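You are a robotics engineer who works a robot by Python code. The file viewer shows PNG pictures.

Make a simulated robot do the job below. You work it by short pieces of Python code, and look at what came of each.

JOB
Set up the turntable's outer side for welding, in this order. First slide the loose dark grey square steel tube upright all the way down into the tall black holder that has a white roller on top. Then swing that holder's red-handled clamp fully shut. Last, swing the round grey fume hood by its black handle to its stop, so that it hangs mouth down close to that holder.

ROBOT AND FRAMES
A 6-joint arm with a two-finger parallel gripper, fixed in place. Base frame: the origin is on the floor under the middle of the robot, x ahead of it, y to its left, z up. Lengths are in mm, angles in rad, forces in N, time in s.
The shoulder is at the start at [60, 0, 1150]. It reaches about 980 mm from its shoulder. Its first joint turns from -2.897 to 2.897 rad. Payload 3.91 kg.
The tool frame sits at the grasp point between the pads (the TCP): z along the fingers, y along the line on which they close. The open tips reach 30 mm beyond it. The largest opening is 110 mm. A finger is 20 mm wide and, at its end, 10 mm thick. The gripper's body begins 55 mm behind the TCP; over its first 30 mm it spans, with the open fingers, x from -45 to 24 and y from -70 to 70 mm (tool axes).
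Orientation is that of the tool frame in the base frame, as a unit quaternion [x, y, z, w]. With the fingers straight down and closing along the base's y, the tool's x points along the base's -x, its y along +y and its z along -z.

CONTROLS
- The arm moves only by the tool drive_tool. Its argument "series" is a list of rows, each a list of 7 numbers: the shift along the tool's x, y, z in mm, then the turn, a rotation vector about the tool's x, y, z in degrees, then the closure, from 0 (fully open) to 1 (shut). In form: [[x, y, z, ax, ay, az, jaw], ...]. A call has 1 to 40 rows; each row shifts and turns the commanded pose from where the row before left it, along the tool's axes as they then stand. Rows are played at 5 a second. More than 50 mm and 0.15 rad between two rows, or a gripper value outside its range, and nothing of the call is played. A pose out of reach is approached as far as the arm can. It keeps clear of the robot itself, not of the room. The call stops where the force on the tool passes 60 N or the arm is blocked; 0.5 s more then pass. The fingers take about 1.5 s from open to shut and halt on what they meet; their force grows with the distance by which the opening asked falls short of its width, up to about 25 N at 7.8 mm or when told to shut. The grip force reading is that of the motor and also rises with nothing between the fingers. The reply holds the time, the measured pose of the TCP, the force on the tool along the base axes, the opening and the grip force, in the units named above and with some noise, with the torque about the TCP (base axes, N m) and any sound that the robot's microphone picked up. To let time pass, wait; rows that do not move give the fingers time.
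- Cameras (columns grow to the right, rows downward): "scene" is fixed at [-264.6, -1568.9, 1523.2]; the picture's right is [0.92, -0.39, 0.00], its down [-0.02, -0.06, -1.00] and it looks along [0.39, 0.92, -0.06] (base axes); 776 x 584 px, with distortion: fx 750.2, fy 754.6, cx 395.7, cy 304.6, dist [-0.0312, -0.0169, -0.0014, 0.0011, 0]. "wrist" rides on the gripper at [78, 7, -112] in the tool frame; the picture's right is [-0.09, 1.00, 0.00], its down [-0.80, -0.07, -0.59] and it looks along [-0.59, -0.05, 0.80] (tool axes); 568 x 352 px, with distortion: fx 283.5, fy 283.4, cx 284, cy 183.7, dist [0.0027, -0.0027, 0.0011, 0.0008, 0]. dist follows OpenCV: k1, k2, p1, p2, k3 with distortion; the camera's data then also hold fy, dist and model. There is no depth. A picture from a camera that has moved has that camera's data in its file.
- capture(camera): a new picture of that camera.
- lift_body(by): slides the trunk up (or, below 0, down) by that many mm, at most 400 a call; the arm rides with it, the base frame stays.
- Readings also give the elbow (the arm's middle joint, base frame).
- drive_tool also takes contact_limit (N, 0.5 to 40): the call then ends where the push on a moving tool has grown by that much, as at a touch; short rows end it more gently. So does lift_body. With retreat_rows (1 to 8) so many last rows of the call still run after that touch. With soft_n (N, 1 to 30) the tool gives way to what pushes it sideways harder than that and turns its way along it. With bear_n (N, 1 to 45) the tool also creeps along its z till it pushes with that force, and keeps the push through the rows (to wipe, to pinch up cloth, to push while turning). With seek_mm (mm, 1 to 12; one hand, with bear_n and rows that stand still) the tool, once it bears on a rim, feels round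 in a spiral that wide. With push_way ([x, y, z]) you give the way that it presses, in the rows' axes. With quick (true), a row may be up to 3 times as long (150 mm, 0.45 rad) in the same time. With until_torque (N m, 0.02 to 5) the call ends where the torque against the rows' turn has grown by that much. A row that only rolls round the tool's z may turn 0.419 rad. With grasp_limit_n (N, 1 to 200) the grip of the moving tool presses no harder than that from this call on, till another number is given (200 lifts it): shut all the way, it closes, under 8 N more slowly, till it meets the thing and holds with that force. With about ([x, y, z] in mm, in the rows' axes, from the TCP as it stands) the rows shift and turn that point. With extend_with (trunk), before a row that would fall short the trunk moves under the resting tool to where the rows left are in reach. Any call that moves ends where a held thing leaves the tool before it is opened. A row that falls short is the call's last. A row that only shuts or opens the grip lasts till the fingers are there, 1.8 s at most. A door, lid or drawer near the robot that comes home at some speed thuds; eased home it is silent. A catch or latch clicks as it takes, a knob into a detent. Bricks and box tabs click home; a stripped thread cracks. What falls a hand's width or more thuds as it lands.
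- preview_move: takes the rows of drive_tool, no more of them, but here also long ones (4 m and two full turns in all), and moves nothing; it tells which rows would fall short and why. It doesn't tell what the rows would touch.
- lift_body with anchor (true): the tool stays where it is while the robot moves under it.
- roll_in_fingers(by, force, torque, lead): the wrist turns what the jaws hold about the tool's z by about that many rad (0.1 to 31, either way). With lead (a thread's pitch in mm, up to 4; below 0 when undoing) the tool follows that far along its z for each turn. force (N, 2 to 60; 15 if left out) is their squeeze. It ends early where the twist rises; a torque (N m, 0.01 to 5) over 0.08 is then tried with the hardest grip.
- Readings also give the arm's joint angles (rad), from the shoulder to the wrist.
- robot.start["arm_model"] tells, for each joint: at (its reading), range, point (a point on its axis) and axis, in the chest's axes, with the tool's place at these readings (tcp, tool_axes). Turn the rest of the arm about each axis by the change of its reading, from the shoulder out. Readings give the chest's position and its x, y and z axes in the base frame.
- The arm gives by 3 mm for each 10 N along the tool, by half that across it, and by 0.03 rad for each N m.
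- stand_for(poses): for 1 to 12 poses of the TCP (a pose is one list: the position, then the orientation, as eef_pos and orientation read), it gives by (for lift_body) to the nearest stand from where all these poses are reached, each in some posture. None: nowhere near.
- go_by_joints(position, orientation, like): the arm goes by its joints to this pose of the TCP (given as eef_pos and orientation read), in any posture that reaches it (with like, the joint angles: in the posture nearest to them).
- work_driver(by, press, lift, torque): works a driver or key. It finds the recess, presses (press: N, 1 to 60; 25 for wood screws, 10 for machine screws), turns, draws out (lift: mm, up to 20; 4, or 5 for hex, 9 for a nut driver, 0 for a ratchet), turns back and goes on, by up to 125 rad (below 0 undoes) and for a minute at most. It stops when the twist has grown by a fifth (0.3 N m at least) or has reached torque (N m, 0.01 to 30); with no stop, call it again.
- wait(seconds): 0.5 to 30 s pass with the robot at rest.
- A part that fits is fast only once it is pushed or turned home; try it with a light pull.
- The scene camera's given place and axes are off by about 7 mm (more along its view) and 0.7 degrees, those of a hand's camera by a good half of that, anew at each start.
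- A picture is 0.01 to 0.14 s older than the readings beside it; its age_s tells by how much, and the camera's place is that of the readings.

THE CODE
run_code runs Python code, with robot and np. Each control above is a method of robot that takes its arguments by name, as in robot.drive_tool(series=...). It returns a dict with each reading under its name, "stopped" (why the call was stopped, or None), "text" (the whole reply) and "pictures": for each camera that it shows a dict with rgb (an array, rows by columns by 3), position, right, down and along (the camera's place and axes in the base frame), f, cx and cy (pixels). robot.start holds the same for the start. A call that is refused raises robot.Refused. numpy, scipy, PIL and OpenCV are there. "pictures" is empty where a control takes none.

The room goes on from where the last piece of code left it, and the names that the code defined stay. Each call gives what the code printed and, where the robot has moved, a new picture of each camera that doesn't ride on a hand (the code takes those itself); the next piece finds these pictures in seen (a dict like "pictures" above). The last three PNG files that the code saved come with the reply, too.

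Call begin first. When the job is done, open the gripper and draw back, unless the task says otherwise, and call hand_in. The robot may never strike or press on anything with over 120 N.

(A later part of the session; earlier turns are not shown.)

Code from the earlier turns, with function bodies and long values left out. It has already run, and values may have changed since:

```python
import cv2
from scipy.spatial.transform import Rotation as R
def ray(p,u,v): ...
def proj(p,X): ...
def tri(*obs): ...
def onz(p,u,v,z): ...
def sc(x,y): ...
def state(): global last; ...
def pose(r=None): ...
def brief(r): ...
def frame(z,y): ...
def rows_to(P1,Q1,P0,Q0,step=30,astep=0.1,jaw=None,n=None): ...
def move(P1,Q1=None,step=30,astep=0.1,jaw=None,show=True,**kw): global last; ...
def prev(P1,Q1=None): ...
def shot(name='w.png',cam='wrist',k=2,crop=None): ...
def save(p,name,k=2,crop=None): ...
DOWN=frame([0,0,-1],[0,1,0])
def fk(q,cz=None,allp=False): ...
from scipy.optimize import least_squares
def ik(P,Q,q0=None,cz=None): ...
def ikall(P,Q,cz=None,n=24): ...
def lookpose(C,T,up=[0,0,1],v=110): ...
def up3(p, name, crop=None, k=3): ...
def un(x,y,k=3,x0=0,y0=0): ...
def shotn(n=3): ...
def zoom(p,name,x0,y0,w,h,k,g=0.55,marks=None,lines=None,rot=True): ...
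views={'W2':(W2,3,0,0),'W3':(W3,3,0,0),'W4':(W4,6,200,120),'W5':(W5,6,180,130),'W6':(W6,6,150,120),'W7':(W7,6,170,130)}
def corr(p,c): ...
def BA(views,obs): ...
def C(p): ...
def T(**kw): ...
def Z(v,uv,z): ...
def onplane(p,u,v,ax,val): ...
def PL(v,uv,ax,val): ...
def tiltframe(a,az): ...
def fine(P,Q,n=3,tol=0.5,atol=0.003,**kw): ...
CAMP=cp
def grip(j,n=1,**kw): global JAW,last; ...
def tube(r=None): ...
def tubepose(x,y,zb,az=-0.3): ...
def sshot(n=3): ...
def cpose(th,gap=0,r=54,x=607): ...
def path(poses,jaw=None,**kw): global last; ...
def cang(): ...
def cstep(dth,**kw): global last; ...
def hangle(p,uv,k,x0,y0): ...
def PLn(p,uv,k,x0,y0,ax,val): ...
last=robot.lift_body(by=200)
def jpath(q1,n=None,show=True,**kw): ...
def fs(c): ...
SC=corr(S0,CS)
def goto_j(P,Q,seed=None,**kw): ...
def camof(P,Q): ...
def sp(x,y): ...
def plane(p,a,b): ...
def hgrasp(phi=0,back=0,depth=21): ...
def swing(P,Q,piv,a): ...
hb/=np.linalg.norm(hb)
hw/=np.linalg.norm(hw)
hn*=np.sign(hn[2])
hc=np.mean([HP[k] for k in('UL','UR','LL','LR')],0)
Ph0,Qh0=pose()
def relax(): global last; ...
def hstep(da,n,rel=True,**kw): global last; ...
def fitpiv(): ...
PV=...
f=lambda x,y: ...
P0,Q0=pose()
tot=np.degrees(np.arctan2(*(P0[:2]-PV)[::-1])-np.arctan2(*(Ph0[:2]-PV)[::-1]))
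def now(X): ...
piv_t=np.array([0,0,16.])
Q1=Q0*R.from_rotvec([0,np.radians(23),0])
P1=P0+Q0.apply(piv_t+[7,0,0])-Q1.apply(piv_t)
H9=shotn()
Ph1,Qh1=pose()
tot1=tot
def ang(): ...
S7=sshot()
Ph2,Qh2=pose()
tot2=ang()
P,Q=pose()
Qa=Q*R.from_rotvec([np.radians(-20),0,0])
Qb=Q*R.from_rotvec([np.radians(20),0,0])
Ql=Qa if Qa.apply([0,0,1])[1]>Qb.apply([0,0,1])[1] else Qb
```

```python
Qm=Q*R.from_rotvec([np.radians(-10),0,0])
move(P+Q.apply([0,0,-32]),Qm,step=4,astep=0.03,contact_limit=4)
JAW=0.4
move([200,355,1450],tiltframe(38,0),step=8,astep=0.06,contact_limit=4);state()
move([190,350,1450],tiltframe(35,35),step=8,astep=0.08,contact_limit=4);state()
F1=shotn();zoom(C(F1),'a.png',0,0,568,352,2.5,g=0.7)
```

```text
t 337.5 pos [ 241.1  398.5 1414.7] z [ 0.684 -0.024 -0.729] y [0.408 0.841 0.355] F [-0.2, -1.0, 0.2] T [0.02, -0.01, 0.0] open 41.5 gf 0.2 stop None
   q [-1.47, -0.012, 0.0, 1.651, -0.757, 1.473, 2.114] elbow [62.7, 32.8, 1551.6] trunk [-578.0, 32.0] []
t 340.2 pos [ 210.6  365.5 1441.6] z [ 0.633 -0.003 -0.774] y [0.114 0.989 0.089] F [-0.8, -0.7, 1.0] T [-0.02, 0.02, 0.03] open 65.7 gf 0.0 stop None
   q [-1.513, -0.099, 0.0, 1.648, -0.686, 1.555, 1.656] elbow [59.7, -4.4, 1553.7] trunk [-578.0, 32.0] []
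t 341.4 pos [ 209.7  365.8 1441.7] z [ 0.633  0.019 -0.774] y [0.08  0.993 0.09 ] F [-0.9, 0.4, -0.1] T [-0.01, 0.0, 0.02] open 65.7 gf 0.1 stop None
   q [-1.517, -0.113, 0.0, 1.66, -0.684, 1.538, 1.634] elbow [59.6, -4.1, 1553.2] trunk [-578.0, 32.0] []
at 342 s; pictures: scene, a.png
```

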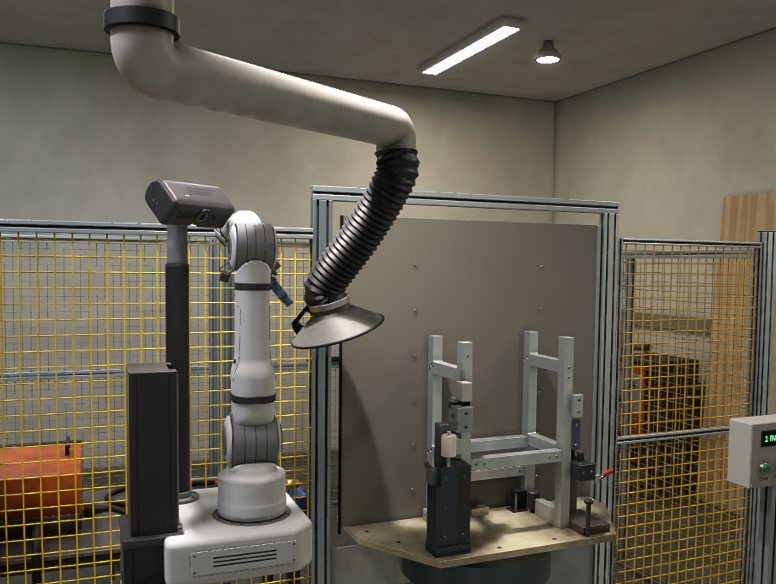

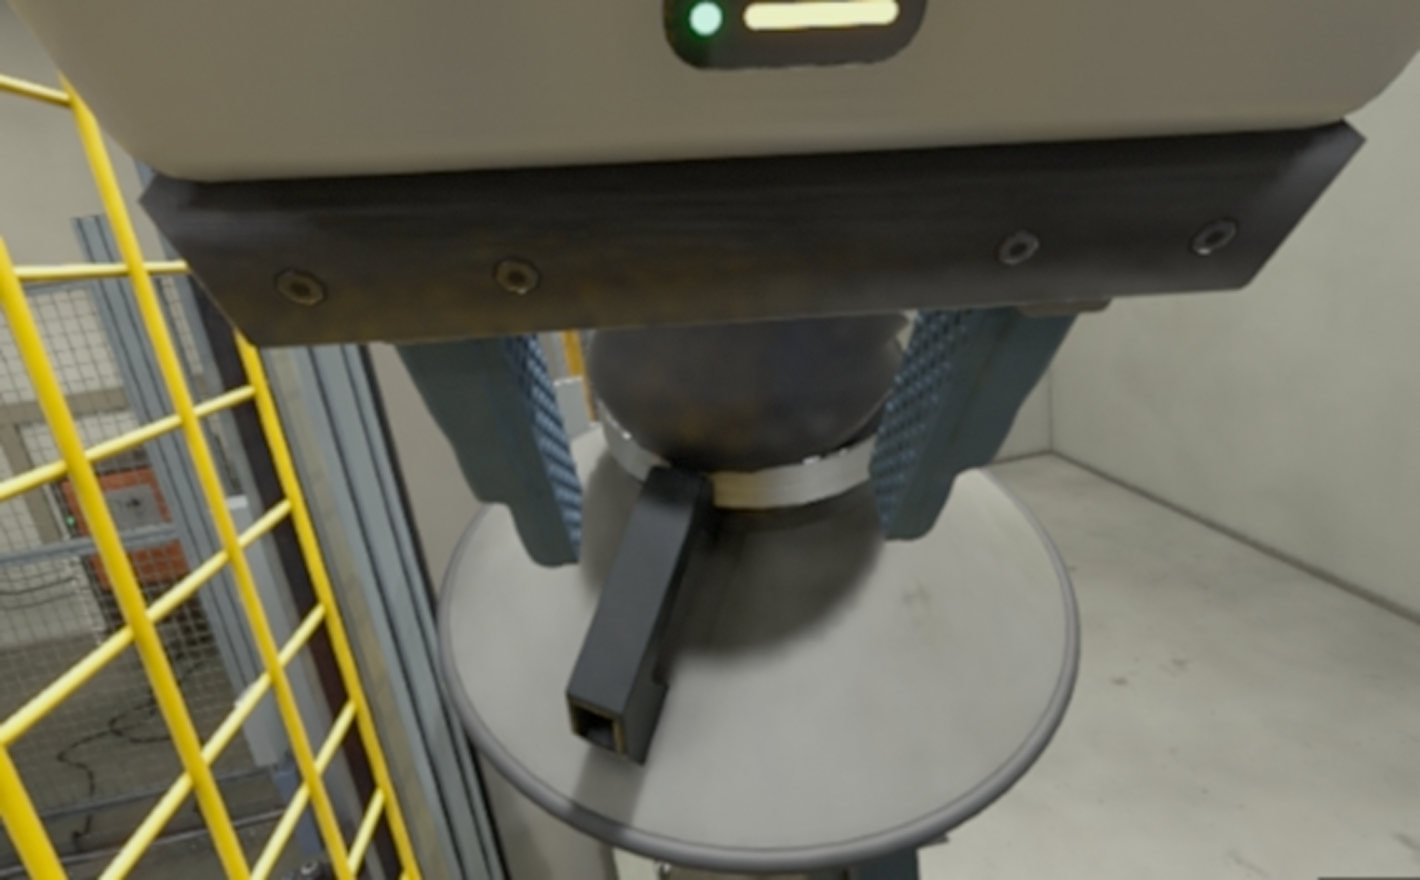

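```python
print(last['text']);views['F1']=(F1,2.5,0,0)
for Y in (490,505,520):
    print(Y,[PL('F1',uv,1,Y).round().tolist() for uv in [(137,268),(186,416),(231,552),(275,675),(315,780),(75,467),(138,627),(255,393)]])
print('scene mesh',[onplane(SC,220+(x+.5)/4-.5,210+(y+.5)/4-.5,1,505).round().tolist() for x,y in [(300,195),(300,252),(300,310),(300,368),(300,425),(300,485),(241,195),(360,195)]])
zoom(C(F1),'a.png',90,120,160,232,5,g=0.6)
# rim circle from F1 + scene
S8=sshot()
rimF=[(440,620),(465,530),(1078,630),(1030,505),(990,475),(760,868),(560,815),(950,828),(1055,720),(470,730)]
rimS=[(286,532),(657,430),(340,553),(470,535),(580,497),(630,467),(300,505),(640,410)]
def fr(x):
    c=x[:3];n=np.array([x[3],x[4],1.]);n/=np.linalg.norm(n);res=[]
    for p,uvs in((C(F1),[un(*uv,2.5) for uv in rimF]),(SC,[(220+(a+.5)/4-.5,210+(b+.5)/4-.5) for a,b in rimS[:6]])):
        e1=np.cross(n,[0,1,0]);e1/=np.linalg.norm(e1);e2=np.cross(n,e1);t=np.linspace(0,2*np.pi,3000)
        pr=proj(p,c+x[5]*(np.outer(np.cos(t),e1)+np.outer(np.sin(t),e2)))
        res+=[np.linalg.norm(pr-uv,axis=1).min() for uv in uvs]
    return np.array(res)
s_=least_squares(fr,[362,335,1345,-0.45,0,128],diff_step=1e-3,x_scale=[10,10,10,.1,.1,10]);print(s_.x.round(2),s_.fun.round(1))
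```

```text
time_s: 341.9
eef_pos: [209.8, 365.3, 1441.8]
orientation: [0.053, 0.94, 0.029, 0.335]
wrist_force: [0.1, -1.1, -0.3]
mean force: [0.09, -0.24, 0.14]
ft_torque: [0.02, 0.0, -0.01]
opening: 65.7
grasp_force: 0.1
joint angles: [-1.517, -0.113, 0.0, 1.658, -0.684, 1.538, 1.634]
elbow: [59.6, -4.1, 1553.2]
trunk travel left (down, up): [-578.0, 32.0]
chest position: [0.3, -0.1, 1152.6]
chest axes: [[1.0, 0.0, 0.0], [0.0, 1.0, 0.0], [0.0, 0.0, 1.0]]
490 [[268.0, 490.0, 1491.0], [267.0, 490.0, 1455.0], [266.0, 490.0, 1419.0], [266.0, 490.0, 1382.0], [267.0, 490.0, 1346.0], [228.0, 490.0, 1454.0], [228.0, 490.0, 1419.0], [302.0, 490.0, 1454.0]]
505 [[294.0, 505.0, 1493.0], [293.0, 505.0, 1452.0], [291.0, 505.0, 1410.0], [292.0, 505.0, 1368.0], [293.0, 505.0, 1327.0], [248.0, 505.0, 1451.0], [248.0, 505.0, 1410.0], [333.0, 505.0, 1450.0]]
520 [[320.0, 520.0, 1494.0], [319.0, 520.0, 1448.0], [317.0, 520.0, 1401.0], [317.0, 520.0, 1354.0], [319.0, 520.0, 1308.0], [269.0, 520.0, 1447.0], [268.0, 520.0, 1402.0], [364.0, 520.0, 1446.0]]
scene mesh [[283.0, 505.0, 1536.0], [283.0, 505.0, 1496.0], [283.0, 505.0, 1456.0], [284.0, 505.0, 1414.0], [284.0, 505.0, 1374.0], [284.0, 505.0, 1332.0], [241.0, 505.0, 1536.0], [327.0, 505.0, 1537.0]]
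[ 3.58700e+02  3.42750e+02  1.34545e+03 -3.30000e-01 -6.00000e-02
  1.29350e+02] [0.5 0.8 0.2 1.5 0.9 0.3 0.1 1.2 1.1 0.1 0.2 0.  1.  0.  0.4 0. ]
at 342 s; pictures: a.png
```

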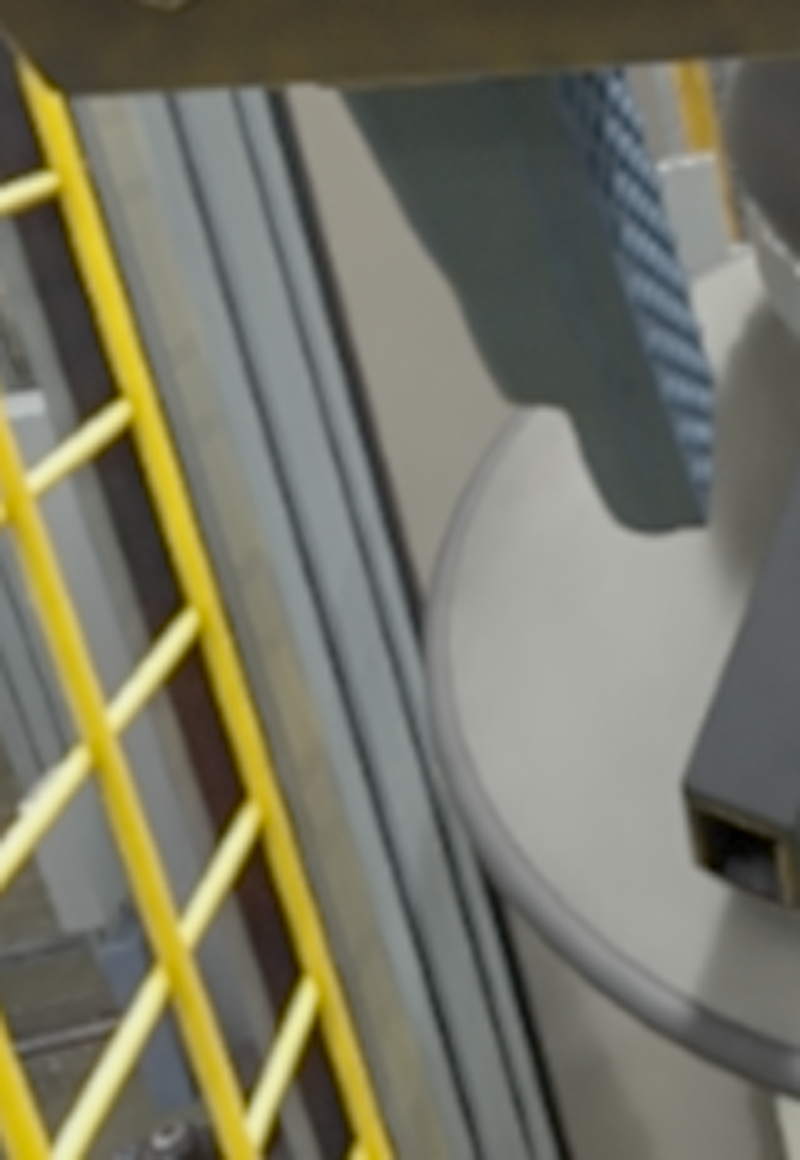

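```python
def vline(pa,uva,pb,uvb):
    o1,d1=ray(pa,*uva);o2,d2=ray(pb,*uvb);t=np.linalg.solve(np.array([d1[:2],-d2[:2]]).T,(o2-o1)[:2]);return (o1+t[0]*d1).round()
views['F1z']=(F1,5,90,120)
print('post right front',vline(C(F1),un(345,330,5,90,120),SC,(220+446/4,300)),vline(C(F1),un(552,1100,5,90,120),SC,(220+443/4,400)))
print('post left front',vline(C(F1),un(290,330,5,90,120),SC,(220+388/4,300)),vline(C(F1),un(510,1100,5,90,120),SC,(220+385/4,400)))
# skewed regrasp
bar_t=Qh2.inv().apply((Qh2*Qh1.inv()*Q0*Qh0.inv()).apply(hb));print('bar in tool',bar_t.round(2))
barw=Qh2.apply(bar_t);cen=Ph2+Qh2.apply([0,0,16])
q=np.array(last['joint angles'])
for sk in(-12,-20,12):
    Rs=R.from_rotvec(barw*np.radians(sk));Qs=Rs*Qh2;Ps=cen-Qs.apply([0,0,17.5])
    print(sk,Qs.apply([0,0,1]).round(2))
    for a in(0,2,4):
        P,Q=swing(Ps,Qs,PV,a);qq,e=ik(P,Q,q)
        print('   ',a,P.round(),qq,e,'wrist',fk(qq,allp=True)[5].round(),'cam',(P+Q.apply(CAMP)).round(),'body',(P+Q.apply([24,70,-85])).round(),(P+Q.apply([24,70,-55])).round())
```

```text
post right front [ 387.  485. 1403.] [ 386.  486. 1197.]
post left front [ 342.  479. 1416.] [ 340.  479. 1242.]
bar in tool [-0.97 -0.01 -0.23]
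-12 [ 0.48 -0.33 -0.81]
    0 [ 263.  395. 1392.] [-1.35   0.164  0.     1.463 -0.585  1.739  2.069] 0.0 wrist [ 164.  463. 1558.] cam [ 169.  483. 1437.] body [ 255.  489. 1453.] [ 269.  480. 1429.]
    2 [ 240.  415. 1392.] [-1.409  0.194  0.     1.425 -0.581  1.76   2.085] 0.0 wrist [ 138.  479. 1558.] cam [ 142.  500. 1437.] body [ 228.  509. 1453.] [ 242.  500. 1429.]
    4 [ 215.  435. 1392.] [-1.467  0.226  0.     1.382 -0.577  1.782  2.099] 0.0 wrist [ 112.  495. 1558.] cam [ 115.  515. 1437.] body [ 200.  528. 1453.] [ 215.  519. 1429.]
-20 [ 0.39 -0.42 -0.82]
    0 [ 265.  397. 1392.] [-1.317  0.233  0.     1.369 -0.528  1.863  2.075] 0.0 wrist [ 186.  484. 1559.] cam [ 184.  497. 1438.] body [ 270.  495. 1448.] [ 282.  482. 1423.]
    2 [ 241.  417. 1392.] [-1.377  0.262  0.     1.329 -0.523  1.884  2.091] 0.0 wrist [ 158.  501. 1560.] cam [ 156.  514. 1438.] body [ 243.  515. 1448.] [ 255.  503. 1423.]
    4 [ 217.  436. 1392.] [-1.434  0.295  0.     1.284 -0.518  1.907  2.105] 0.0 wrist [ 131.  518. 1559.] cam [ 128.  530. 1438.] body [ 215.  534. 1448.] [ 228.  523. 1423.]
12 [ 0.7   0.   -0.72]
    0 [ 260.  390. 1390.] [-1.425 -0.041  0.     1.758 -0.781  1.361  2.092] 0.0 wrist [ 117.  389. 1537.] cam [ 136.  435. 1425.] body [ 211.  462. 1461.] [ 231.  462. 1440.]
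    2 [ 236.  410. 1390.] [-1.488 -0.01   0.     1.725 -0.78   1.382  2.111] 0.0 wrist [  94.  404. 1537.] cam [ 111.  450. 1425.] body [ 184.  480. 1461.] [ 205.  481. 1440.]
    4 [ 212.  429. 1390.] [-1.548  0.022  0.     1.69  -0.779  1.402  2.126] 0.0 wrist [  70.  418. 1537.] cam [  85.  465. 1425.] body [ 158.  497. 1461.] [ 179.  499. 1440.]
at 342 s; pictures: none, as the robot has not moved
```

```python
Rs=R.from_rotvec(barw*np.radians(10));Qs=Rs*Qh2;Ps=cen-Qs.apply([0,0,17.0])
JAW=0.55
move(Ps+Qs.apply([0,0,-32]),Qs,step=6,astep=0.05,contact_limit=4);state();brief(last)
F2=shotn();zoom(C(F2),'b.png',150,100,270,250,3,g=0.6)
```

```text
t 344.3 pos [ 238.6  388.1 1413.6] z [ 0.684 -0.033 -0.729] y [0.386 0.864 0.323] F [-0.3, -0.1, 0.0] T [0.03, 0.0, 0.0] open 49.8 gf 0.0 stop None
   q [-1.477, -0.03, 0.0, 1.676, -0.757, 1.484, 2.082] elbow [61.9, 23.9, 1552.7] trunk [-578.0, 32.0] []
t 344.8 pos [ 239.1  388.3 1413.3] z [ 0.685 -0.033 -0.728] y [0.384 0.865 0.323] F [0.1, 0.2, 0.4] T [-0.02, 0.02, 0.02] open 49.8 gf 0.1 stop None
   q [-1.477, -0.03, 0.0, 1.677, -0.757, 1.482, 2.08] elbow [61.9, 23.9, 1552.7] trunk [-578.0, 32.0] []
at 345 s; pictures: scene, b.png
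```

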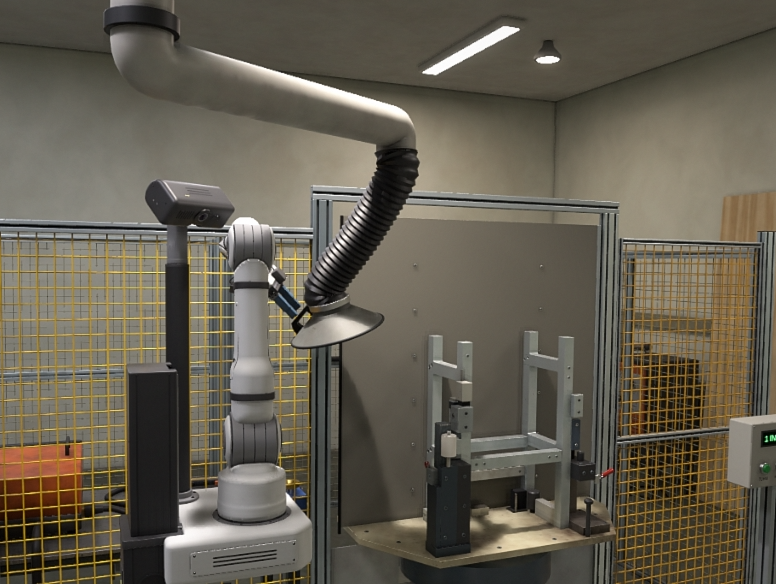

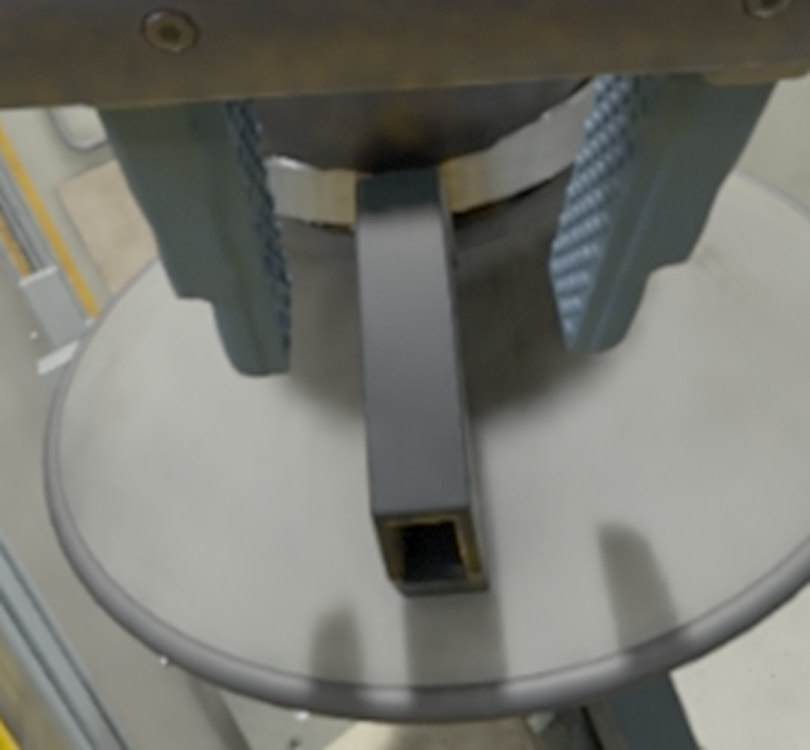

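```python
Ps=Ps+Qs.apply([0,1.5,0])
move(Ps,Qs,step=4,contact_limit=4);state()
grip(0.76,2);grip(1.0,4);state()
Ph1,Qh1=pose();tot1=tot2
def hstep2(da,n,**kw):
    # keep the tool's lean; no torque relaxing
    global last
    P0,Q0=pose();rows=[];P,Q=P0,Q0
    for i in range(n):
        P1,Q1=swing(P0,Q0,PV,da*(i+1)/n);rows+=rows_to(P1,Q1,P,Q,n=1,jaw=1.0);P,Q=P1,Q1
    last=robot.drive_tool(series=rows,**kw);st=last['stopped'];tx=last['text']
    state();P,Q=pose()
    r=np.r_[P[:2]-PV,0];r/=np.linalg.norm(r);t=np.cross([0,0,1],r);F=np.array(last['mean force'] if 'mean force' in last else last['wrist_force'])
    print(P,ang(),'F r/t/z',np.array([F@r,F@t,F[2]]).round(1),'T',last['ft_torque'],'open',last['opening'],st,[l for l in tx.split('\n') if l.split(':')[0] not in robot.start and 'mean' not in l and 'joints allow' not in l])
    return st,F@t
for i in range(5):
    st,ft=hstep2(0.3,3)
    if st or ft<-7:break
F3=shotn();zoom(C(F3),'b.png',0,0,568,352,2.5,g=0.6)
```

```text
t 346.8 pos [ 258.   393.1 1389.4] z [ 0.687 -0.025 -0.726] y [0.382 0.862 0.333] F [-0.7, -0.4, 0.2] T [0.0, 0.02, 0.02] open 49.8 gf 0.1 stop None
   q [-1.426, -0.017, 0.0, 1.728, -0.768, 1.396, 2.093] elbow [65.4, 30.9, 1553.8] trunk [-578.0, 32.0] []
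t 349.1 pos [ 259.   392.  1388.6] z [ 0.683 -0.024 -0.73 ] y [0.387 0.86  0.333] F [0.0, -1.6, 0.3] T [-0.01, 0.02, 0.02] open 26.9 gf 0.9 stop None
   q [-1.424, -0.019, 0.0, 1.724, -0.759, 1.396, 2.089] elbow [65.4, 30.9, 1553.8] trunk [-578.0, 32.0] []
t 351.2 pos [ 257.6  394.1 1388.5] z [ 0.682 -0.027 -0.731] y [0.389 0.86  0.331] F [-1.9, -1.4, 0.3] T [-0.12, 0.26, -0.34] open 22.6 gf 24.8 stop None
   q [-1.424, -0.016, 0.0, 1.723, -0.757, 1.4, 2.094] elbow [66.4, 30.0, 1551.4] trunk [-578.0, 32.0] []
[ 256.1  395.9 1388.7] 75.42 F r/t/z [ 1.3 -1.4  0.1] T [-0.13, 0.24, -0.31] open 22.6 None []
[ 254.   399.1 1388.7] 75.66 F r/t/z [-0.4 -2.3  0.3] T [-0.16, 0.26, -0.3] open 22.6 None []
[ 250.   402.3 1389.2] 75.99 F r/t/z [-0.8 -1.9  0.1] T [-0.11, 0.22, -0.32] open 22.5 None []
[ 246.7  404.5 1389.5] 76.24 F r/t/z [-0.9 -1.5 -0.1] T [-0.17, 0.38, -0.44] open 22.5 None []
[ 244.1  405.3 1390. ] 76.4 F r/t/z [-2.7 -7.5  0.2] T [-0.18, 0.33, -0.53] open 22.5 None []
at 359 s; pictures: scene, b.png
```

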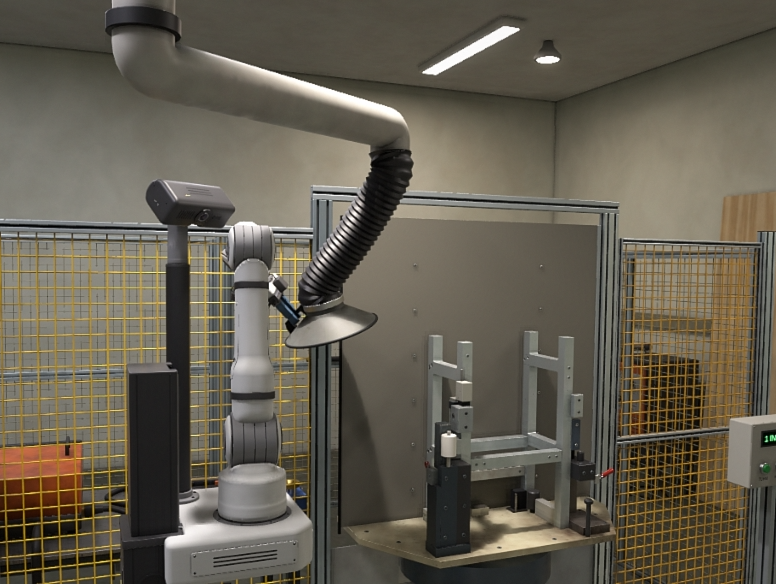

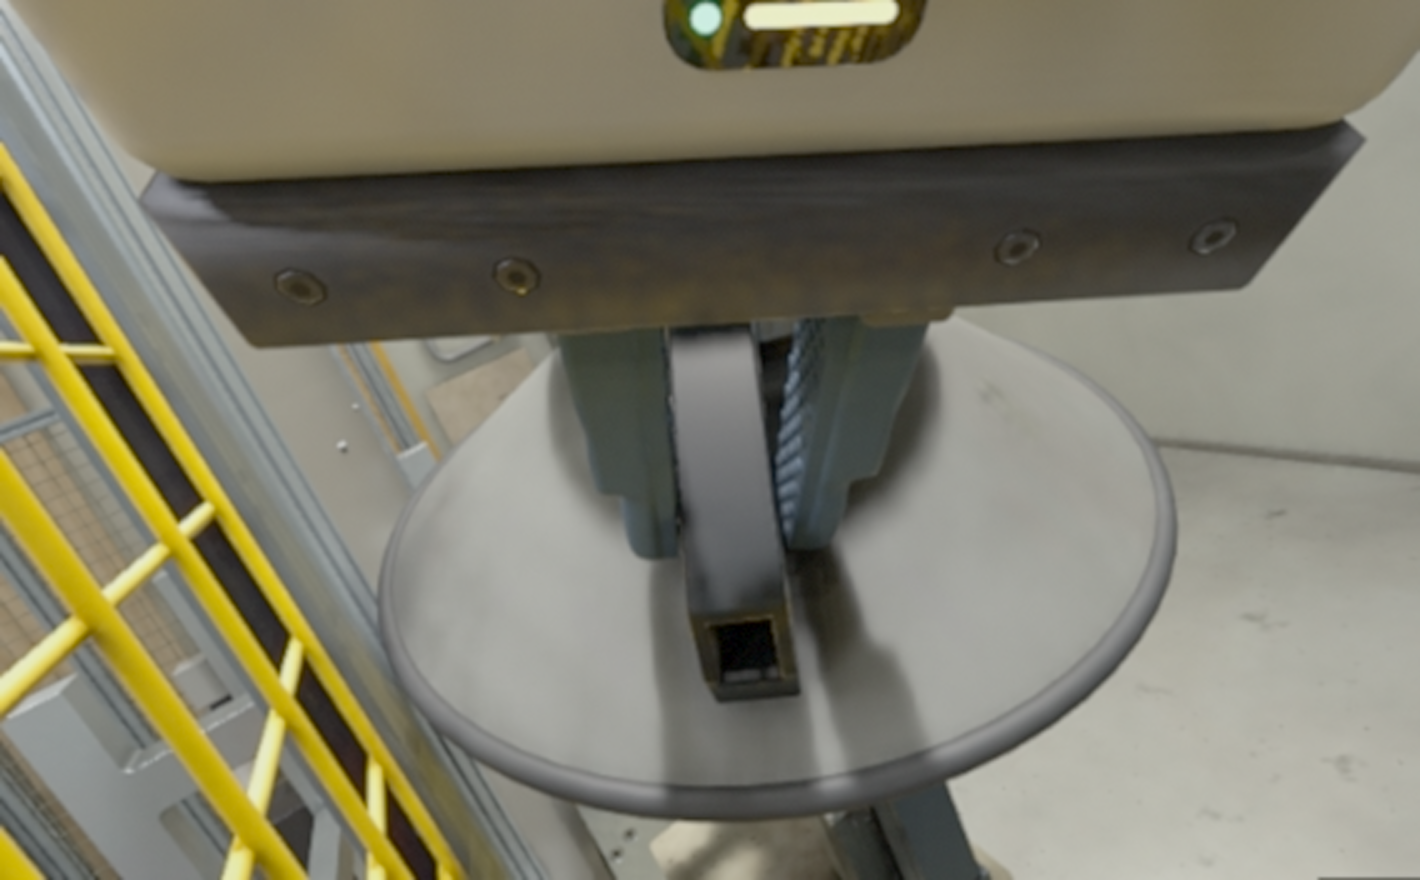

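```python
for i in range(2):
    st,ft=hstep2(0.12,2)
    if st or ft<-12:break
F4=shotn();zoom(C(F4),'b.png',110,190,130,150,7,g=0.6)
```

```text
[ 244.1  405.3 1390. ] 76.4 F r/t/z [ -1.3 -10.1   0.2] T [-0.18, 0.3, -0.47] open 22.5 None []
[ 244.   405.3 1390. ] 76.41 F r/t/z [ -3.1 -12.9  -0.2] T [-0.12, 0.35, -0.52] open 22.5 None []
at 361 s; pictures: scene, b.png
```

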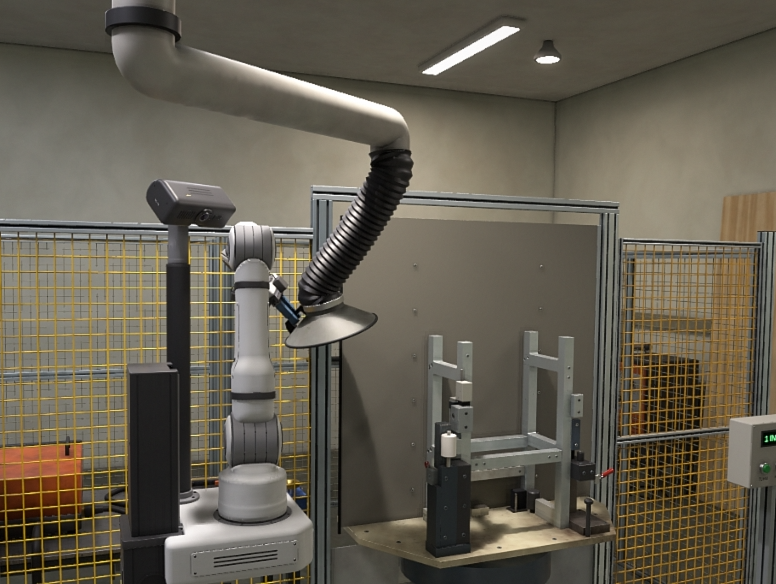

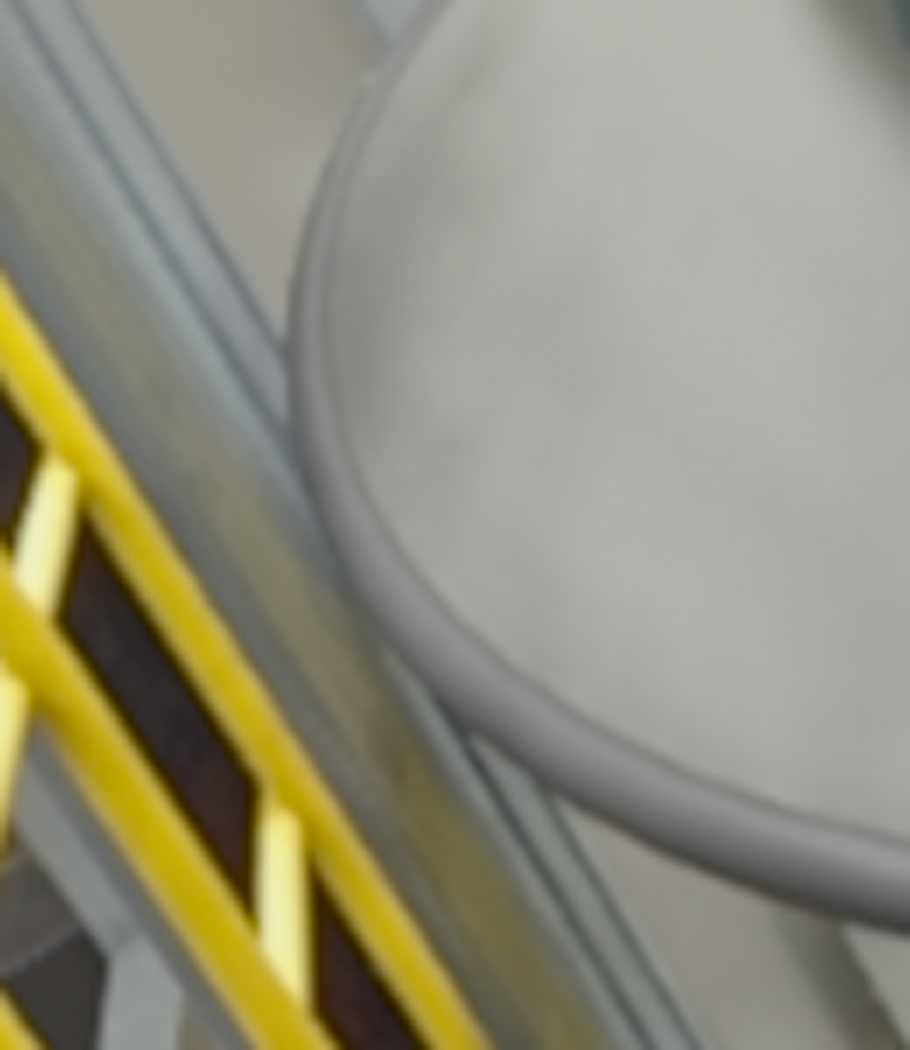

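```python
st,ft=hstep2(-0.22,2)
Sa=sshot()
grip(0.6,4)
P,Q=pose()
move(P+Q.apply([0,-3,-36]),Q,step=4,contact_limit=3);state();brief(last)
Sb=sshot()
F5=shotn();zoom(C(F5),'b.png',0,0,568,352,2.5,g=0.6)
def shift(a,b,box):
    x0,y0,x1,y1=box;A=cv2.cvtColor(a['f32'][y0:y1,x0:x1],cv2.COLOR_RGB2GRAY);B=cv2.cvtColor(b['f32'][y0:y1,x0:x1],cv2.COLOR_RGB2GRAY)
    return np.round(cv2.findTransformECC(A,B,np.eye(2,3,dtype=np.float32),cv2.MOTION_TRANSLATION)[1][:,2],2)
print('hose shift px',shift(Sa,Sb,(360,110,425,185)))
```

```text
[ 243.9  405.3 1390. ] 76.41 F r/t/z [-1.8 -6.8 -0. ] T [-0.17, 0.27, -0.49] open 22.5 None []
t 364.4 pos [ 243.5  404.9 1388.3] z [ 0.674 -0.033 -0.738] y [0.393 0.862 0.32 ] F [0.2, -0.4, 0.2] T [-0.01, -0.01, -0.05] open 43.3 gf 0.1 stop None
   q [-1.459, 0.01, 0.0, 1.689, -0.747, 1.431, 2.107] elbow [65.7, 43.9, 1554.1] trunk [-576.0, 34.0] []
t 366.8 pos [ 216.3  406.1 1415.4] z [ 0.684 -0.003 -0.729] y [0.361 0.871 0.334] F [-0.5, -0.5, 0.3] T [-0.01, 0.01, -0.05] open 43.3 gf 0.0 stop None
   q [-1.531, -0.007, 0.0, 1.644, -0.756, 1.499, 2.1] elbow [62.6, 34.7, 1552.2] trunk [-576.0, 34.0] []
t 367.3 pos [ 216.4  406.  1415.3] z [ 0.684 -0.003 -0.729] y [0.361 0.871 0.334] F [0.4, 0.5, -0.6] T [-0.01, -0.02, 0.02] open 43.3 gf 0.1 stop None
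   q [-1.531, -0.007, 0.0, 1.644, -0.756, 1.499, 2.1] elbow [62.6, 34.7, 1552.2] trunk [-576.0, 34.0] []
hose shift px [-0.02 -0.01]
at 367 s; pictures: scene, b.png
```

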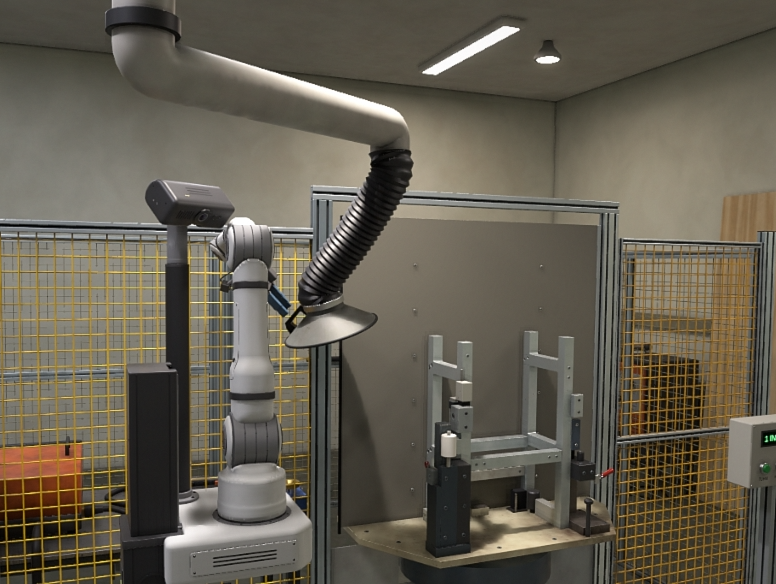

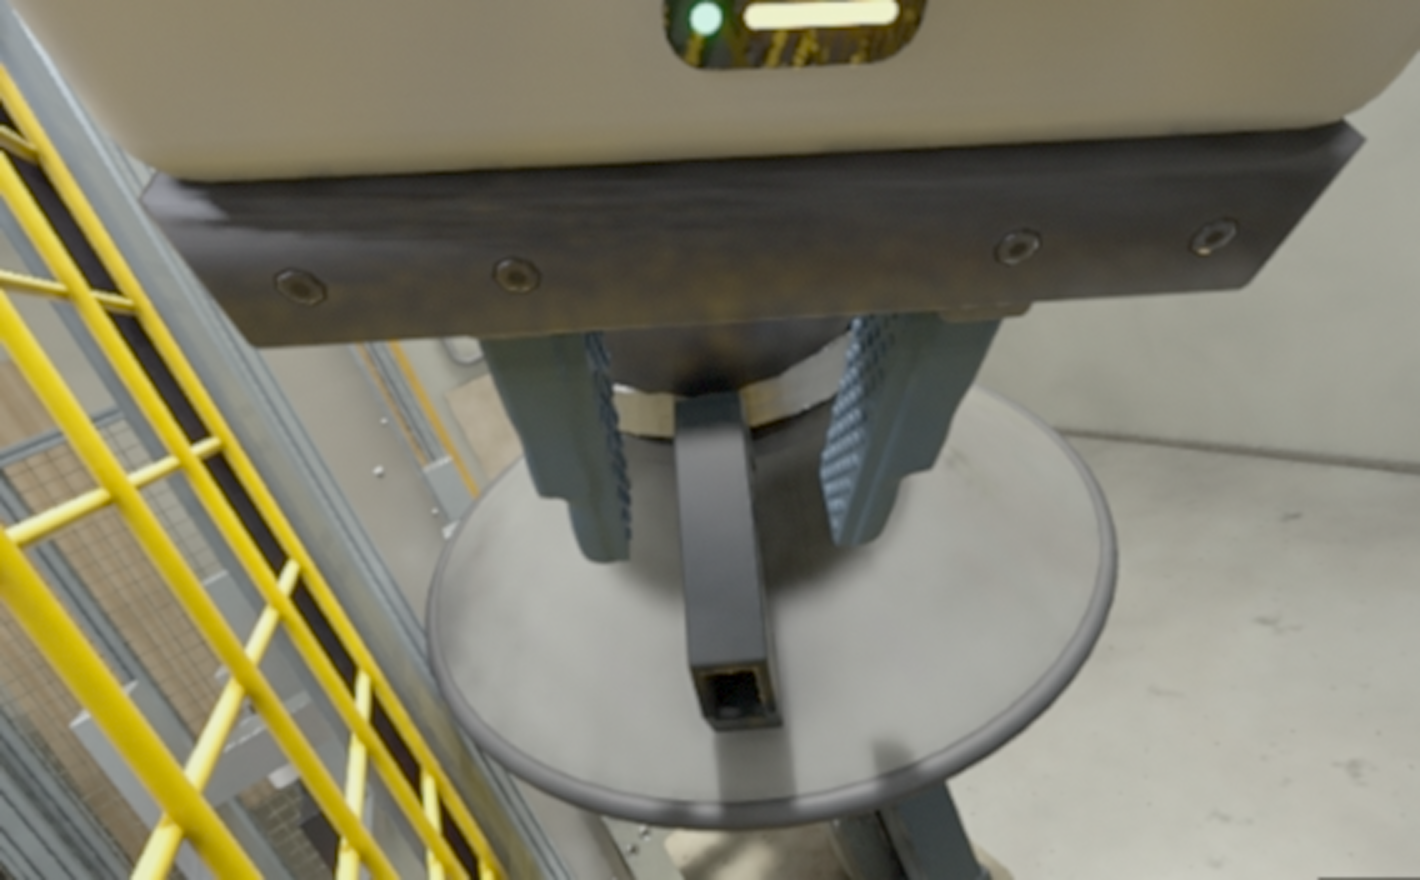

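```python
for name,ob,x0 in [('hose top',[(12.6,(640,54)),(38.9,(562,115)),(61.4,(465,141)),(67.4,(436,146)),(70.3,(422,149)),(76.4,(391,153))],[250,-970,1850]),('root ring',[(38.9,(120,8)),(61.4,(133,14)),(67.4,(137,18)),(70.3,(138,19)),(76.4,(142,22))],[-250,-350,2000])]:
    s_=least_squares(lambda X:np.concatenate([proj(SC,swing(X,DOWN,PV,a)[0])[0]-uv for a,uv in ob]),x0)
    print(name,s_.x.round(),'r',np.linalg.norm(s_.x[:2]-PV).round(),'now',swing(s_.x,DOWN,PV,76.4)[0].round(),s_.fun.round(1))
q0=np.array(last['joint angles'])
for q1 in ([-1.6,0.0,0,1.66,-0.45,1.45,2.0],[-1.6,0.0,0,1.7,0,1.45,1.9],[-1.6,0.0,0,1.9,0,1.25,1.6]):
    P,Q=fk(np.array(q1));print(P.round(),'tip',(P+Q.apply([0,0,30])).round(),'cam',(P+Q.apply(CAMP)).round(),'body',[(P+Q.apply([x,y,-70])).round().tolist() for x in(-45,24) for y in(-70,70)])
```

```text
hose top [ 286. -915. 1803.] r 884.0 now [ 441.  167. 1803.] [ 0.   2.8  0.3  0.1 -0.6 -0.3  0.1 -0.8  0.1 -1.9  1.4 -2.4]
root ring [-300. -412. 1909.] r 138.0 now [-186. -285. 1909.] [-1.2 -3.8  2.6  1.7  0.7  0.6  0.3  1.  -3.2  0.8]
[ 136.  420. 1371.] tip [ 149.  422. 1344.] cam [  24.  449. 1443.] body [[124.0, 335.0, 1438.0], [166.0, 466.0, 1466.0], [65.0, 360.0, 1411.0], [107.0, 490.0, 1439.0]]
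[  48.  408. 1336.] tip [  48.  407. 1306.] cam [ -25.  439. 1447.] body [[70.0, 328.0, 1407.0], [112.0, 462.0, 1406.0], [4.0, 348.0, 1407.0], [46.0, 482.0, 1405.0]]
[  48.  398. 1262.] tip [  48.  398. 1232.] cam [ -30.  406. 1374.] body [[93.0, 329.0, 1333.0], [93.0, 469.0, 1332.0], [24.0, 329.0, 1333.0], [24.0, 469.0, 1332.0]]
at 367 s; pictures: none, as the robot has not moved
```

```python
P1,Q1=np.array([150,385,1405.]),frame([0.42,0,-0.9],[0.2,0.97,0.1])
P2,Q2=np.array([75,380,1320.]),frame([0,0,-1],[0,1,0])
for P,Q in((P1,Q1),(P2,Q2)):print(ik(P,Q))
move(P1,Q1,step=7,astep=0.04,contact_limit=4);state()
print(last['stopped'])
move(P2,Q2,step=8,astep=0.05,contact_limit=4);state();brief(last)
```

```text
(array([-1.562, -0.057,  0.   ,  1.627, -0.437,  1.568,  1.789]), 0.0)
(array([-1.531, -0.071,  0.   ,  1.819, -0.   ,  1.394,  1.531]), 0.0)
t 367.9 pos [ 212.2  402.9 1415.4] z [ 0.675 -0.003 -0.738] y [0.358 0.876 0.324] F [-0.1, 0.2, 0.3] T [-0.02, 0.01, -0.01] open 43.3 gf 0.1 stop None
   q [-1.534, -0.012, 0.0, 1.646, -0.744, 1.501, 2.089] elbow [60.1, 31.1, 1551.2] trunk [-576.0, 34.0] []
None
t 368.7 pos [ 212.3  403.2 1415.2] z [ 0.677 -0.001 -0.736] y [0.355 0.876 0.326] F [-0.2, -0.2, 0.0] T [-0.01, 0.02, 0.01] open 43.3 gf 0.2 stop None
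   q [-1.534, -0.012, 0.0, 1.646, -0.744, 1.501, 2.089] elbow [60.1, 31.1, 1551.2] trunk [-576.0, 34.0] []
t 369.2 pos [ 212.3  403.2 1415.2] z [ 0.677 -0.001 -0.736] y [0.355 0.876 0.326] F [-0.3, 0.4, 0.0] T [-0.02, -0.01, 0.02] open 43.3 gf 0.0 stop None
   q [-1.534, -0.012, 0.0, 1.646, -0.744, 1.501, 2.089] elbow [60.1, 31.1, 1551.2] trunk [-576.0, 34.0] []
at 369 s; pictures: scene
```

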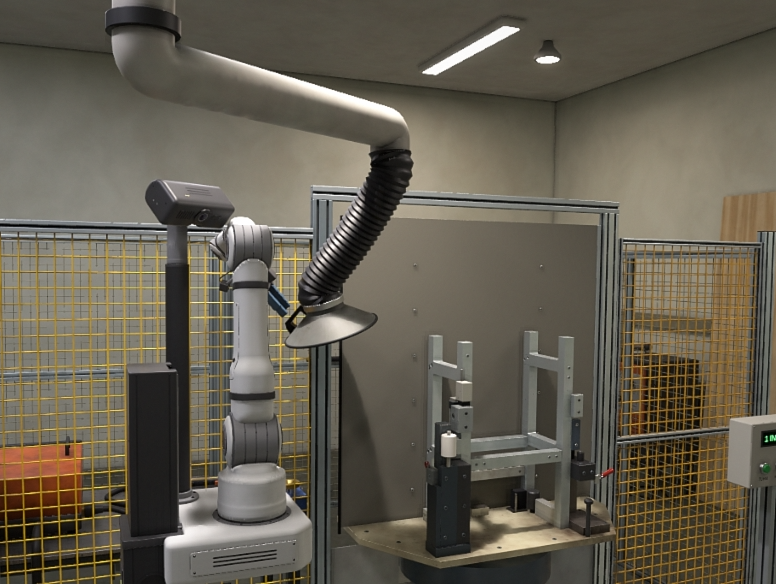

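```python
prev(P1,Q1)
def prevq(qs):
    P0,Q0=pose();rows=[];qa=np.array(last['joint angles'])
    for qb in qs:
        qb=np.array(qb,float);n=int(np.ceil(np.abs(qb-qa).max()/0.06))
        for i in range(n):
            P,Q=fk(qa+(qb-qa)*(i+1)/n);rows+=rows_to(P,Q,P0,Q0,n=1);P0,Q0=P,Q
        qa=qb
    print(len(rows),robot.preview_move(series=rows[:40])['text'])
    print('  end',P.round(),'tip',(P+Q.apply([0,0,30])).round(),'wrist',fk(qb,allp=True)[5].round(),'cam',(P+Q.apply(CAMP)).round(),'body ymax',max((P+Q.apply([x,y,z]))[1] for x in(-45,24) for y in(-70,70) for z in(-55,-85)).round())
    return rows
r1=prevq([[-1.52,-0.012,0,1.66,-0.45,1.53,1.85],[-1.48,-0.012,0,1.70,0,1.55,1.5]])
r2=prevq([[-1.50,-0.02,0,1.66,-0.45,1.53,1.85],[-1.42,-0.02,0,1.72,0,1.5,1.45]])
```

```text
would fall short: row 1, 2, 3 (row 1: the arm would meet the robot's body; short by 22.0 mm and 0.14 rad; no clear posture reaches the last pose from here; it does with the tool turned by [-0.227, 0.052, -0.105] rad about the base axes; with extend_with the robot looks for a place from which the rows are in reach)
13 every row is in reach
  end [  95.  384. 1342.] tip [  95.  381. 1312.] wrist [  97.  403. 1546.] cam [  17.  403. 1453.] body ymax 462.0
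13 every row is in reach
  end [ 119.  385. 1337.] tip [ 118.  383. 1307.] wrist [ 120.  397. 1542.] cam [  41.  401. 1448.] body ymax 461.0
at 369 s; pictures: scene
```

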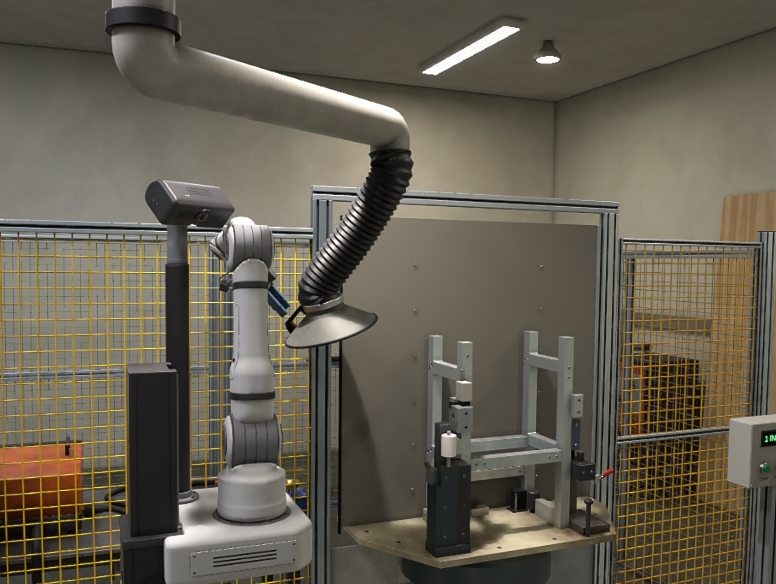

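```python
Rt=R.from_rotvec([0,0,np.radians(76.4)])
hcN=swing(hc,DOWN,PV,76.4)[0];A=np.array([Rt.apply(hb),Rt.apply(hw),Rt.apply(hn)])
hoodc=swing(np.array([358.7,342.8,1345.5]),DOWN,PV,76.4-75.27)[0]
def clear(P,Q):
    pts=P+Q.apply([[x,s*y,z] for x in(-10,10) for s in(-1,1) for y,z in((21.6,30),(32,30),(40,12),(21.6,0))])
    l=(pts-hcN)@A.T;d=np.linalg.norm(np.maximum(np.abs(l-[-6,0,-15])-[42,10,15],0),axis=1).min()
    return round(float(d)),round(float(np.linalg.norm((pts-hoodc)[:,:2],axis=1).min())),round(float(pts[:,2].min()))
P,Q=pose();out=[clear(P,Q)]
for r_ in r1:
    P=P+Q.apply(r_[:3]);Q=Q*R.from_rotvec(np.radians(r_[3:6]));out.append(clear(P,Q))
print(hcN.round(),hoodc.round(),out)
if min(o[0] for o in out)>=10:
    last=robot.drive_tool(series=r1,contact_limit=3);brief(last);state()
```

```text
[ 255.  399. 1387.] [ 346.  356. 1345.] [(22, 117, 1377), (21, 123, 1368), (21, 131, 1361), (21, 139, 1354), (24, 149, 1348), (30, 159, 1342), (40, 168, 1337), (52, 178, 1332), (64, 189, 1326), (77, 199, 1321), (89, 211, 1317), (101, 221, 1313), (113, 232, 1311), (124, 242, 1309)]
t 375.4 pos [  96.4  385.2 1343.1] z [-0.013 -0.098 -0.995] y [ 0.019  0.995 -0.098] F [0.2, -0.1, 0.3] T [-0.02, 0.0, 0.0] open 43.3 gf 0.1 stop None
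   q [-1.478, -0.007, 0.0, 1.693, 0.003, 1.555, 1.501] elbow [61.4, 34.1, 1550.5] trunk [-576.0, 34.0] []
at 376 s; pictures: scene
```

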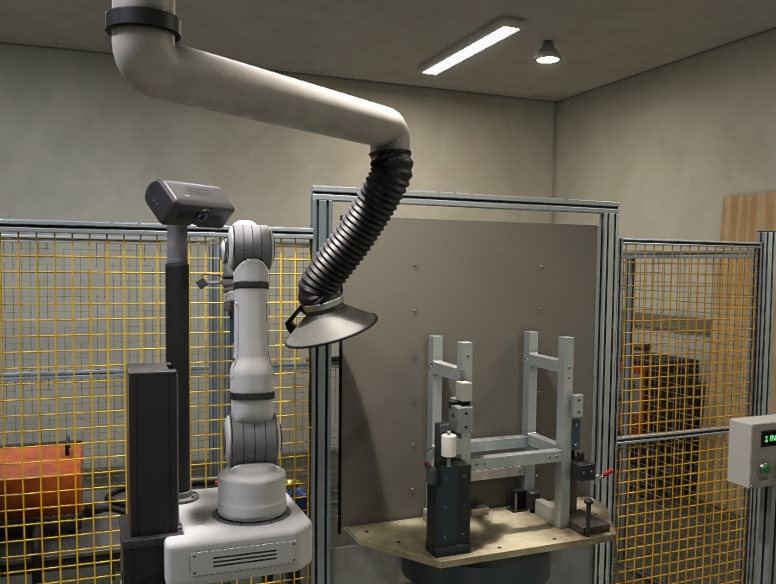

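```python
last=robot.lift_body(by=-380,contact_limit=6);brief(last);state()
if last['chest position'][2]<800:
    q=np.array(last['joint angles']);q1=q.copy();q1[0]=-0.25;q1[6]=0.3
    path(jpath(q1),contact_limit=6);state()
JAW=0.0
Sc=sshot();print('hose shift px',shift(Sa,Sc,(360,110,425,185)))
```

```text
t 400.1 pos [ 93.  384.4 964.3] z [-0.011 -0.098 -0.995] y [ 0.019  0.995 -0.098] F [0.5, 0.2, -0.4] T [-0.02, -0.02, 0.0] open 43.3 gf 0.1 stop None
   q [-1.48, -0.009, 0.0, 1.698, 0.003, 1.55, 1.503] elbow [63.7, 35.5, 1172.7] trunk [-196.0, 414.0] []
t 420.2 pos [434.8  93.9 962.5] z [-0.09  -0.018 -0.996] y [ 0.053  0.998 -0.022] F [0.6, -0.5, 0.5] T [-0.03, -0.02, 0.02] open 43.3 gf 0.1 stop None
   q [-0.241, -0.009, 0.0, 1.698, 0.005, 1.546, 0.295] elbow [93.6, 11.7, 1174.9] trunk [-196.0, 414.0] []
hose shift px [-0.01  0.  ]
at 421 s; pictures: scene
```

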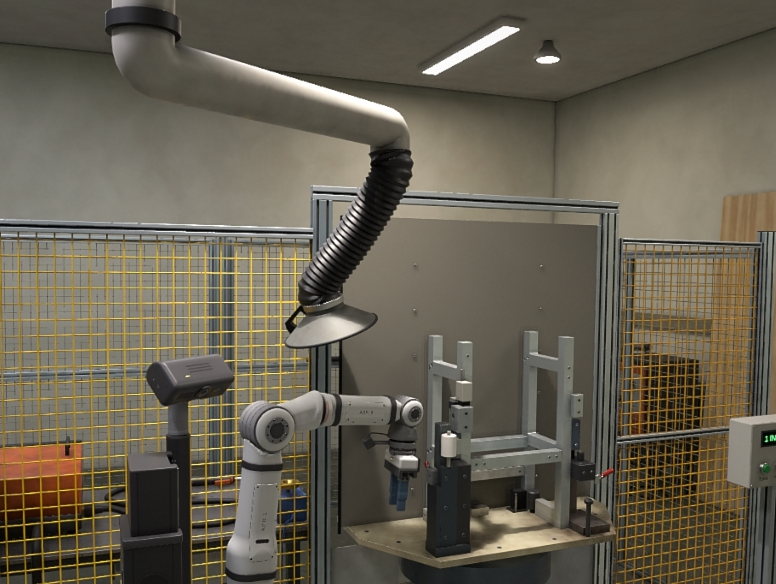

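```python
P,Q=lookpose([370,280,1000],[622,280,975],[0,0,-1],v=95)
q,e=ik(P,Q);print(P,q,e,fk(q,allp=True)[[3,5]].round())
move(P,Q,step=20,astep=0.08);state()
F6=shotn();zoom(C(F6),'a.png',0,0,568,352,2.5,g=0.7)
```

```text
[ 504.21317992  279.86387062 1025.10581826] [-0.826 -0.059  0.     1.906 -1.232  0.785  1.447] 0.0 [[  70.   10. 1176.]
 [ 318.  280. 1111.]]
t 424.4 pos [ 503.7  283.5 1024.3] z [ 0.909  0.002 -0.418] y [-0.04   0.996 -0.082] F [0.3, -0.2, -0.9] T [-0.01, -0.04, 0.02] open 110.0 gf 0.1 stop None
   q [-0.831, -0.054, 0.0, 1.901, -1.232, 0.791, 1.445] elbow [69.1, 10.9, 1175.5] trunk [-196.0, 414.0] []
at 425 s; pictures: scene, a.png
```

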